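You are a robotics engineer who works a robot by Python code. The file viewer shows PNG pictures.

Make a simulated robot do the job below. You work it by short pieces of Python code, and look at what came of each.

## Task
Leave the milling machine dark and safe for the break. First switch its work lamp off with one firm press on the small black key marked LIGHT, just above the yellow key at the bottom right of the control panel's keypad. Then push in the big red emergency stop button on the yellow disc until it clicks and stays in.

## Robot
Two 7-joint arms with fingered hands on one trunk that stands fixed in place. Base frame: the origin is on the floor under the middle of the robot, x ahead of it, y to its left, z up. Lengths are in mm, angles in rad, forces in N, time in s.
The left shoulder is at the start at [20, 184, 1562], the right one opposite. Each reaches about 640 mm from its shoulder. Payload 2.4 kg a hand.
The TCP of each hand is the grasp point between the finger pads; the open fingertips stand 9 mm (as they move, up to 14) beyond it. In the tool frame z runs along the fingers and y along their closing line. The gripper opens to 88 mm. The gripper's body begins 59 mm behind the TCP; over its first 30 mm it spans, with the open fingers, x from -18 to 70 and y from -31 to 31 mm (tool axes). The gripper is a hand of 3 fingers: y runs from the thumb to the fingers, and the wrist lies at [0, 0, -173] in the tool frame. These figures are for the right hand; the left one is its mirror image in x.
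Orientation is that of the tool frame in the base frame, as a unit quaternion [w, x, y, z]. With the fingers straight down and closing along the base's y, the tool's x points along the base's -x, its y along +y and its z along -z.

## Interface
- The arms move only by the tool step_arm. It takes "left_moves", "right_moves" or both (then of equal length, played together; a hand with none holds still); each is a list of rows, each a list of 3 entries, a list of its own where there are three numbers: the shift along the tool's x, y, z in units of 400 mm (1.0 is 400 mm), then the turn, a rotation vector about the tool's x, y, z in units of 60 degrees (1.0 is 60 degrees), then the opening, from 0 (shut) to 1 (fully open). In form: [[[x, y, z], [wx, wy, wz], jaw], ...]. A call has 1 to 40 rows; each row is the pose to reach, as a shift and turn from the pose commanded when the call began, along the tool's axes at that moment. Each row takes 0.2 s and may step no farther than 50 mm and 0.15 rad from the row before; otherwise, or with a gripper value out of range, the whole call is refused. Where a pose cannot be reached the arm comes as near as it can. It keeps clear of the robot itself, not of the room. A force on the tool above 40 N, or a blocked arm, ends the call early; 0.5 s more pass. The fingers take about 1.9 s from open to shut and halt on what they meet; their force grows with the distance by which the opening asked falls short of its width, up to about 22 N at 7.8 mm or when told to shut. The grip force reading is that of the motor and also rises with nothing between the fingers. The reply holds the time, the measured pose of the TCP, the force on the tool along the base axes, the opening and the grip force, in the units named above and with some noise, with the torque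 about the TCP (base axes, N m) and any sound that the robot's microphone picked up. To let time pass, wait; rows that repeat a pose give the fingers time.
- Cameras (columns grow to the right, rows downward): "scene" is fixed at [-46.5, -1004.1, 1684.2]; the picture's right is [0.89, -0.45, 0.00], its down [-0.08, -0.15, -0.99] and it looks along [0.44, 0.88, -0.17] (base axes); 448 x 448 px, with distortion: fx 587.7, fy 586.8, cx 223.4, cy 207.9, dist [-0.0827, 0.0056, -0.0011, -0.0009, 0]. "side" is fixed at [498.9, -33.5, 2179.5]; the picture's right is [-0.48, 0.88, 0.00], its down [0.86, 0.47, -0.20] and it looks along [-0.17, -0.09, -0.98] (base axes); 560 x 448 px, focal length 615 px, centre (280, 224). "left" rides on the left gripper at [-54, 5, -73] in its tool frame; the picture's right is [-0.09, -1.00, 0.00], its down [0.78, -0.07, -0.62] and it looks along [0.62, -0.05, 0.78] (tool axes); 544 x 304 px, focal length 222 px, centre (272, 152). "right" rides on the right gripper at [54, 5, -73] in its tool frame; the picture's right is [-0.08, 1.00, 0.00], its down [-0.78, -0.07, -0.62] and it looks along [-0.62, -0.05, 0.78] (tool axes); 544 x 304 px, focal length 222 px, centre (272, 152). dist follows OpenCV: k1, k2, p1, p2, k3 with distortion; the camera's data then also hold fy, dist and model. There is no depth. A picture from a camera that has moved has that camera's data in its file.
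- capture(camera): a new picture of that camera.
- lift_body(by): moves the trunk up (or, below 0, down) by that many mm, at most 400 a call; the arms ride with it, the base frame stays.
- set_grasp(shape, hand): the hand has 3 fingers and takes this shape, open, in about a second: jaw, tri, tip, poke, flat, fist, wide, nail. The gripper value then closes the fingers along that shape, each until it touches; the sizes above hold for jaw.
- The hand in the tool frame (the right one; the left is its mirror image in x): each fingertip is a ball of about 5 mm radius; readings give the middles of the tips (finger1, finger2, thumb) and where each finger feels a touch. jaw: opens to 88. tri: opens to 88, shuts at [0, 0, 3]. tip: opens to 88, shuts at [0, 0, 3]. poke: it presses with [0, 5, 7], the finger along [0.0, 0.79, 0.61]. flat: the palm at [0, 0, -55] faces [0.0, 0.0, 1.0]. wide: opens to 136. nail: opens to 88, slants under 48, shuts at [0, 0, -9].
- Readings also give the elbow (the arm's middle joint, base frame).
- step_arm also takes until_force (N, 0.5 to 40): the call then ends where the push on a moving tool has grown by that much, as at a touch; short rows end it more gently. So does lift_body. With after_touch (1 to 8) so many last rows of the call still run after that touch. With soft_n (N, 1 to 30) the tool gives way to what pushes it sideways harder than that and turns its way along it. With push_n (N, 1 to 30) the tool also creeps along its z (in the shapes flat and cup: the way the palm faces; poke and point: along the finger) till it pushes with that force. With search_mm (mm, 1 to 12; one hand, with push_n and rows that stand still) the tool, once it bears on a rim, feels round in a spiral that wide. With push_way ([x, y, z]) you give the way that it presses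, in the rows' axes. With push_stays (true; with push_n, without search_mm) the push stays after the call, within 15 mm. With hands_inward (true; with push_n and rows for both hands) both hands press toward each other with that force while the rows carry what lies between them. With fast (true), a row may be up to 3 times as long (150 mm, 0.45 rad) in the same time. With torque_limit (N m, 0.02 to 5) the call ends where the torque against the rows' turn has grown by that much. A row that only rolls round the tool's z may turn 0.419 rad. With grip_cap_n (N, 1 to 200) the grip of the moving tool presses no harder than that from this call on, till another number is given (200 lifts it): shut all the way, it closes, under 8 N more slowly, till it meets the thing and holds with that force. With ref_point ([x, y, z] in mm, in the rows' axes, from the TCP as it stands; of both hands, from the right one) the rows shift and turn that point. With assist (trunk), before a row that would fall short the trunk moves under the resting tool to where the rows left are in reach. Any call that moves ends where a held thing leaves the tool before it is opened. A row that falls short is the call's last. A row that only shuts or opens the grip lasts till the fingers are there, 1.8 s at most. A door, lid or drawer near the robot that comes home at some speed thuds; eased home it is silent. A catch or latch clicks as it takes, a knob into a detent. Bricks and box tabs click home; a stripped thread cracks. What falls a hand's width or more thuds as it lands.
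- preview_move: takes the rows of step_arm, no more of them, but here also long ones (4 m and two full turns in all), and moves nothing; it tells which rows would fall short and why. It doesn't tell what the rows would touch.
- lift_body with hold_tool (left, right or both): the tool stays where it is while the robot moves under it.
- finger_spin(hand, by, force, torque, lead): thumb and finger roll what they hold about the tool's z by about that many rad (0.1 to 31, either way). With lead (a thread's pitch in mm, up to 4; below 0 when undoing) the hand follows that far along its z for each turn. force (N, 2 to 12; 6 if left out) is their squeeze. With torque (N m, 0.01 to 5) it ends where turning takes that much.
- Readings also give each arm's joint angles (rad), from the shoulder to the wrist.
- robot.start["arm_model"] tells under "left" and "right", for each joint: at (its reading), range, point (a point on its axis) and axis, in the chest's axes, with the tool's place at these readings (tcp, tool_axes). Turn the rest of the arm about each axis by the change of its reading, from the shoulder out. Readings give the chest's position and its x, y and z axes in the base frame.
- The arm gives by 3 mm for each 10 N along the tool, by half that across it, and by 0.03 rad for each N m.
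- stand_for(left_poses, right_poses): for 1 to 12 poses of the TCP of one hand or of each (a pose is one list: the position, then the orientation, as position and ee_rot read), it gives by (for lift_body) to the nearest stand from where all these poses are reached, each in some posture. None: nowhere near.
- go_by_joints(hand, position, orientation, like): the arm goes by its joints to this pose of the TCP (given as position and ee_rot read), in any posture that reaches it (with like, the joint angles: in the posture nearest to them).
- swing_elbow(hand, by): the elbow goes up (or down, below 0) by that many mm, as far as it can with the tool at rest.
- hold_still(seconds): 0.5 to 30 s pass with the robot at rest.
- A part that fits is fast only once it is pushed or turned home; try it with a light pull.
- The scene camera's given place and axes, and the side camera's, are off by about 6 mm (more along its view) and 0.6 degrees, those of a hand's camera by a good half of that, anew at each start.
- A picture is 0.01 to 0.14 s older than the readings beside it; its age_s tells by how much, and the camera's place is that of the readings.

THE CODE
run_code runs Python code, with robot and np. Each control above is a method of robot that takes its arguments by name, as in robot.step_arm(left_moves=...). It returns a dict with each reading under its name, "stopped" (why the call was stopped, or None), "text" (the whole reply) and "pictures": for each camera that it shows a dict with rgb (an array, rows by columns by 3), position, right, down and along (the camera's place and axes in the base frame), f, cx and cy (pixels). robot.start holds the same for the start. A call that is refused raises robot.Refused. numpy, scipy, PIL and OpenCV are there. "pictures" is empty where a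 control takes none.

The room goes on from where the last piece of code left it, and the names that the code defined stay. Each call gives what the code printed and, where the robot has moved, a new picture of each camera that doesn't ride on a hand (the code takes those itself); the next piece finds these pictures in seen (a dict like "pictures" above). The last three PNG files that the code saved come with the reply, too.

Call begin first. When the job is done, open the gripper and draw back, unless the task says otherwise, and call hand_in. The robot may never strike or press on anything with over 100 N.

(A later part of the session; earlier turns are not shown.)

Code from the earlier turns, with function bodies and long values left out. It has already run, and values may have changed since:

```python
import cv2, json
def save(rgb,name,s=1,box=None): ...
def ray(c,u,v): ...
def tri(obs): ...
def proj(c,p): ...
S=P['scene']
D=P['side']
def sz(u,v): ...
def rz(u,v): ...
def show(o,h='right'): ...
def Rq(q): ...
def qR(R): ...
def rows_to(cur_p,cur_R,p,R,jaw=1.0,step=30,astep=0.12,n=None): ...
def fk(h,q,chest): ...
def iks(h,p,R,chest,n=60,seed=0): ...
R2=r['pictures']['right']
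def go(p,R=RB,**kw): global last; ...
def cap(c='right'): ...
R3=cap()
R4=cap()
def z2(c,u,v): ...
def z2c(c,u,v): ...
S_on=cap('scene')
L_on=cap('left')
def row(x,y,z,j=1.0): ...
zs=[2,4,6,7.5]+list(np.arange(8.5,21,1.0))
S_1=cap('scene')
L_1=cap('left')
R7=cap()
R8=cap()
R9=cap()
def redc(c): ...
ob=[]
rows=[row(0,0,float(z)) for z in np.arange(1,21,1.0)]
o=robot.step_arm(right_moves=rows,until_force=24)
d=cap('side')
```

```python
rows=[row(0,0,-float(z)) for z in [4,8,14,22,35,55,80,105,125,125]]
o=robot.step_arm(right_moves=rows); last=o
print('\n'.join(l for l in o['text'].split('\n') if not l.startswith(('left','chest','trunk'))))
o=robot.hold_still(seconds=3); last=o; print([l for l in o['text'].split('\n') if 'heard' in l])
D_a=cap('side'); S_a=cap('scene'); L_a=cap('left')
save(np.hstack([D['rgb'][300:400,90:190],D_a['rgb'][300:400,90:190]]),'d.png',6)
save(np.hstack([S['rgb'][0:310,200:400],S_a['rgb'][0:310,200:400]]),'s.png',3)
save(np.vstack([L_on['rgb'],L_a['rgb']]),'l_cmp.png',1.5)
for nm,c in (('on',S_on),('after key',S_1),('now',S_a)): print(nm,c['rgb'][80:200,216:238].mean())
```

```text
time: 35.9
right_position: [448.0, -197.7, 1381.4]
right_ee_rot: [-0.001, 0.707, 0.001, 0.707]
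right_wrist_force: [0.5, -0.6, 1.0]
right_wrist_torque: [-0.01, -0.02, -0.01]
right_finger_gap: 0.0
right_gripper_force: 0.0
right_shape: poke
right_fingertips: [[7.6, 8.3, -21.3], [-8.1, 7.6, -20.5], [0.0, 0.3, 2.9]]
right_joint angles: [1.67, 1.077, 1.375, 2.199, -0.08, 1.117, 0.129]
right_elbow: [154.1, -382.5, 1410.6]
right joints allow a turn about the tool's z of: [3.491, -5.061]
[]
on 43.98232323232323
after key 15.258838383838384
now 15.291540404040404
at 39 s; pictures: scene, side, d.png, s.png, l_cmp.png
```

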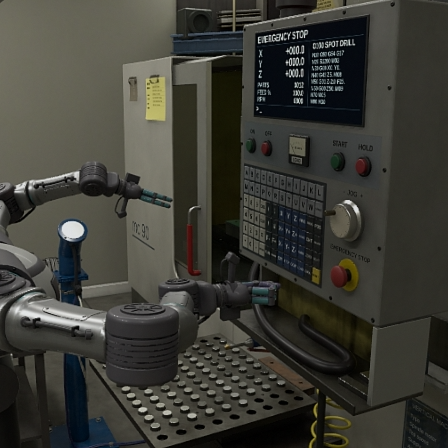

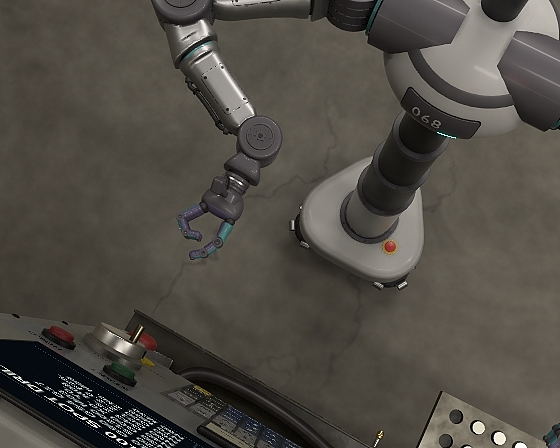

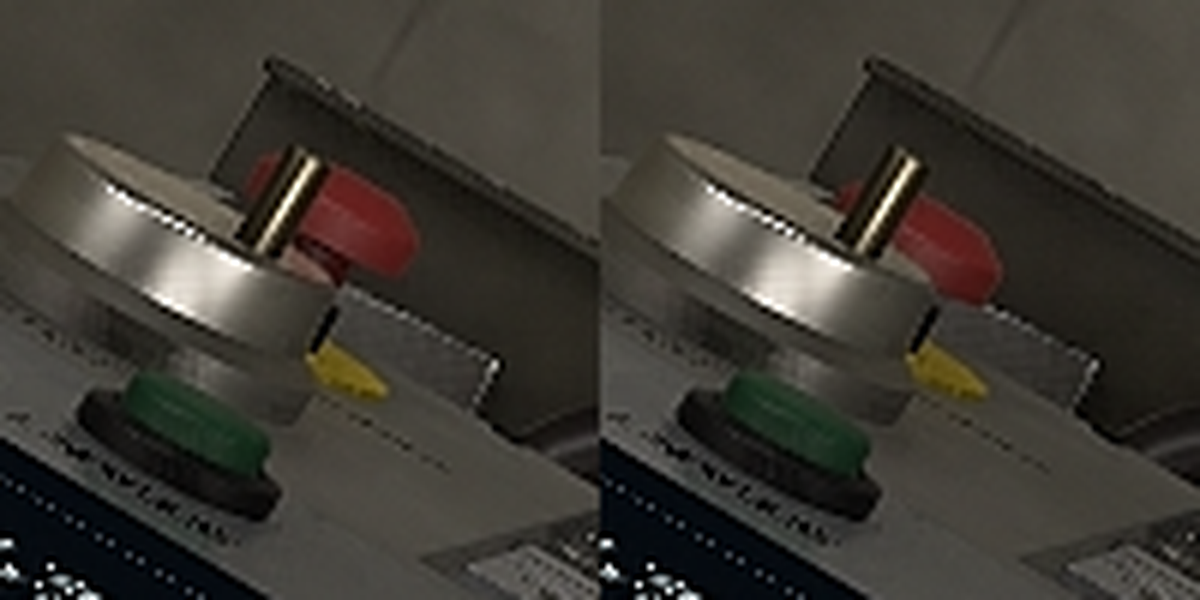

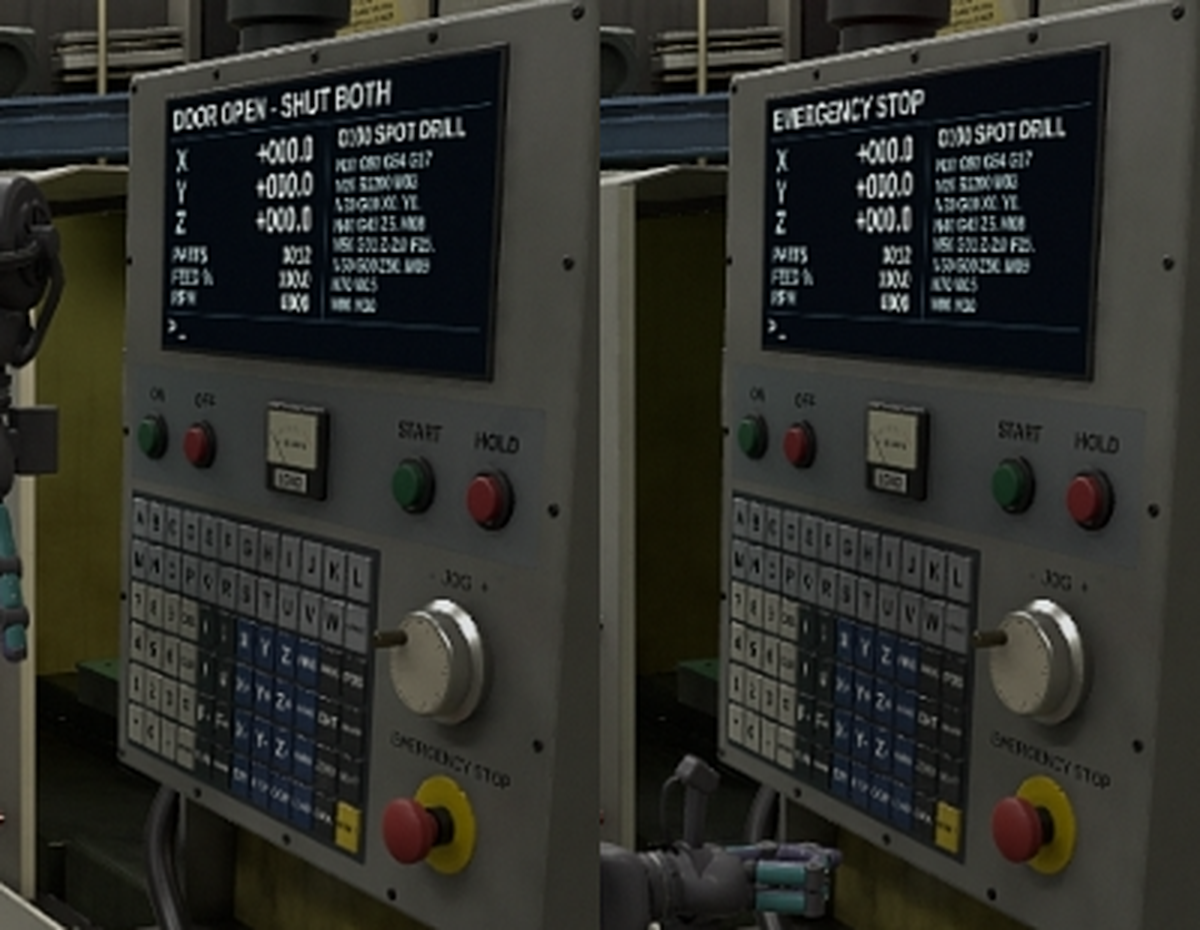

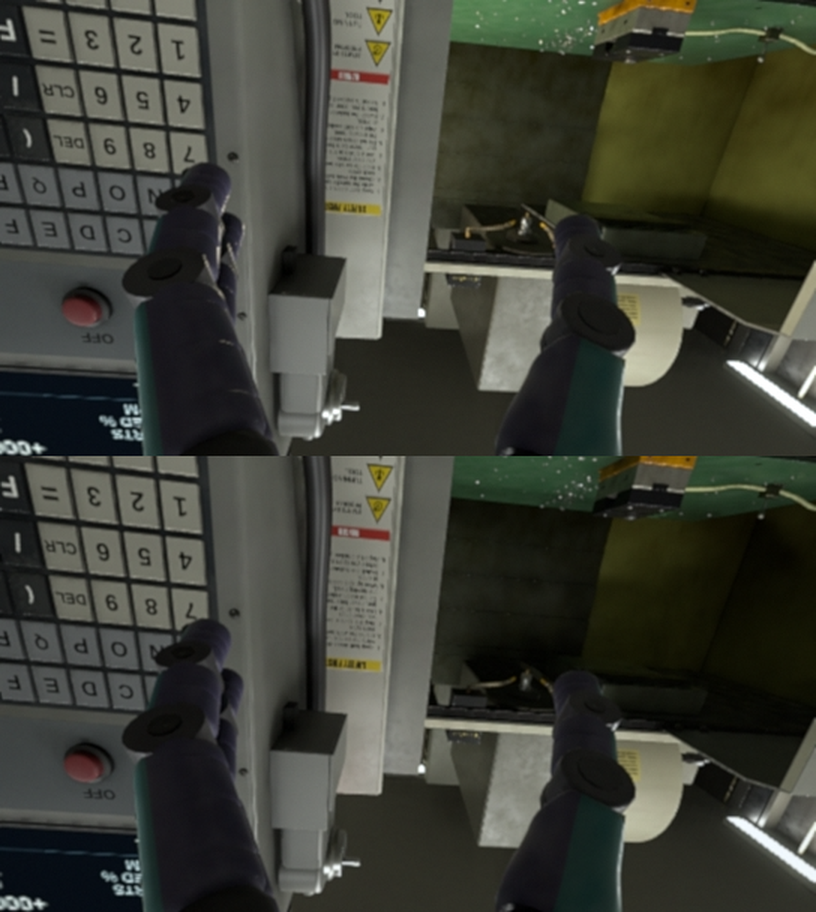

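```python
rr=[row(0,0,-12.*k) for k in range(1,4)]; ll=[row(0,0,-15.*k) for k in range(1,4)]
print(robot.preview_move(left_moves=ll,right_moves=rr)['text'])
o=robot.step_arm(left_moves=ll,right_moves=rr); print(o['stopped'])
o=robot.set_grasp(shape='jaw',hand='right'); o=robot.hold_still(seconds=2); show(o,'both')
c=cap('scene'); print(c['rgb'][80:200,216:238].mean())
```

```text
every row is in reach
left fingertips at the last pose, as now bent (base frame): [[398.0, 281.0, 1457.0], [403.0, 281.0, 1472.0], [400.0, 380.0, 1464.0]]
right fingertips at the last pose, as now bent (base frame): [[391.0, -204.0, 1390.0], [391.0, -204.0, 1374.0], [415.0, -196.0, 1382.0]]
None
  stopped : None
  time : 42.8
  left_position : [398.4, 329.7, 1464.4]
  left_ee_rot : [-0.001, 0.819, 0.002, 0.574]
  left_wrist_force : [-0.3, 0.5, 0.1]
  left_mean force : [-0.01, -0.04, 0.01]
  left_wrist_torque : [-0.02, -0.01, -0.01]
  left_finger_gap : 88.1
  left_gripper_force : 0.0
  left_shape : jaw
  left_fingertips : [[-7.3, 48.5, 2.8], [8.1, 48.8, 3.3], [-0.3, -50.0, 2.6]]
  left_joint angles : [2.58, 1.478, 1.059, 2.03, -1.965, -0.948, -0.883]
  left_elbow : [52.7, 419.9, 1431.5]
  right_position : [411.7, -195.4, 1381.8]
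  right_ee_rot : [-0.002, 0.708, 0.001, 0.706]
  right_wrist_force : [0.0, -0.9, 0.2]
  right_mean force : [0.25, 0.11, 0.04]
  right_wrist_torque : [0.0, 0.0, -0.01]
  right_finger_gap : 87.5
  right_gripper_force : 0.1
  right_shape : jaw
  right_fingertips : [[7.8, 48.7, 2.7], [-8.0, 49.6, 2.9], [0.1, -50.3, 2.7]]
  right_joint angles : [1.681, 1.162, 1.358, 2.382, -0.089, 1.216, 0.115]
  right_elbow : [135.4, -395.5, 1405.5]
  trunk travel left (down, up) : [-613.0, 217.0]
  chest position : [0.6, 0.5, 1399.8]
15.321843434343434
at 43 s; pictures: scene, side
```

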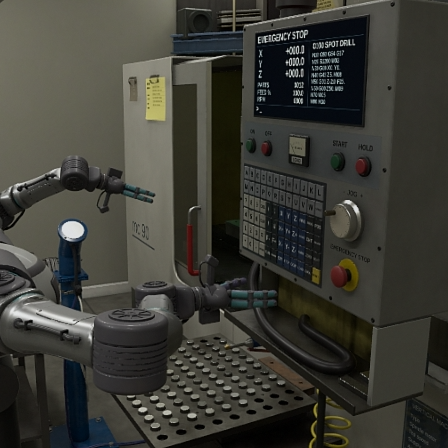

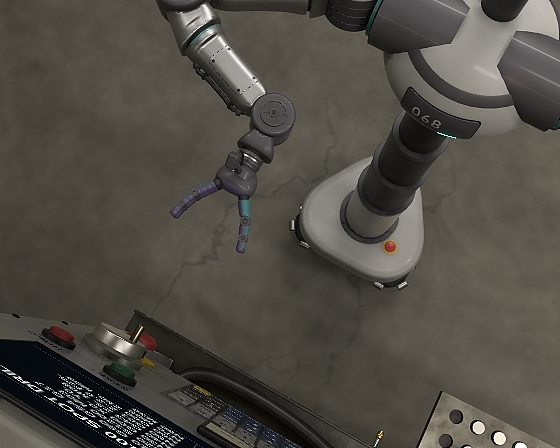

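Request:
hand_in()

```text
Handed in.
```

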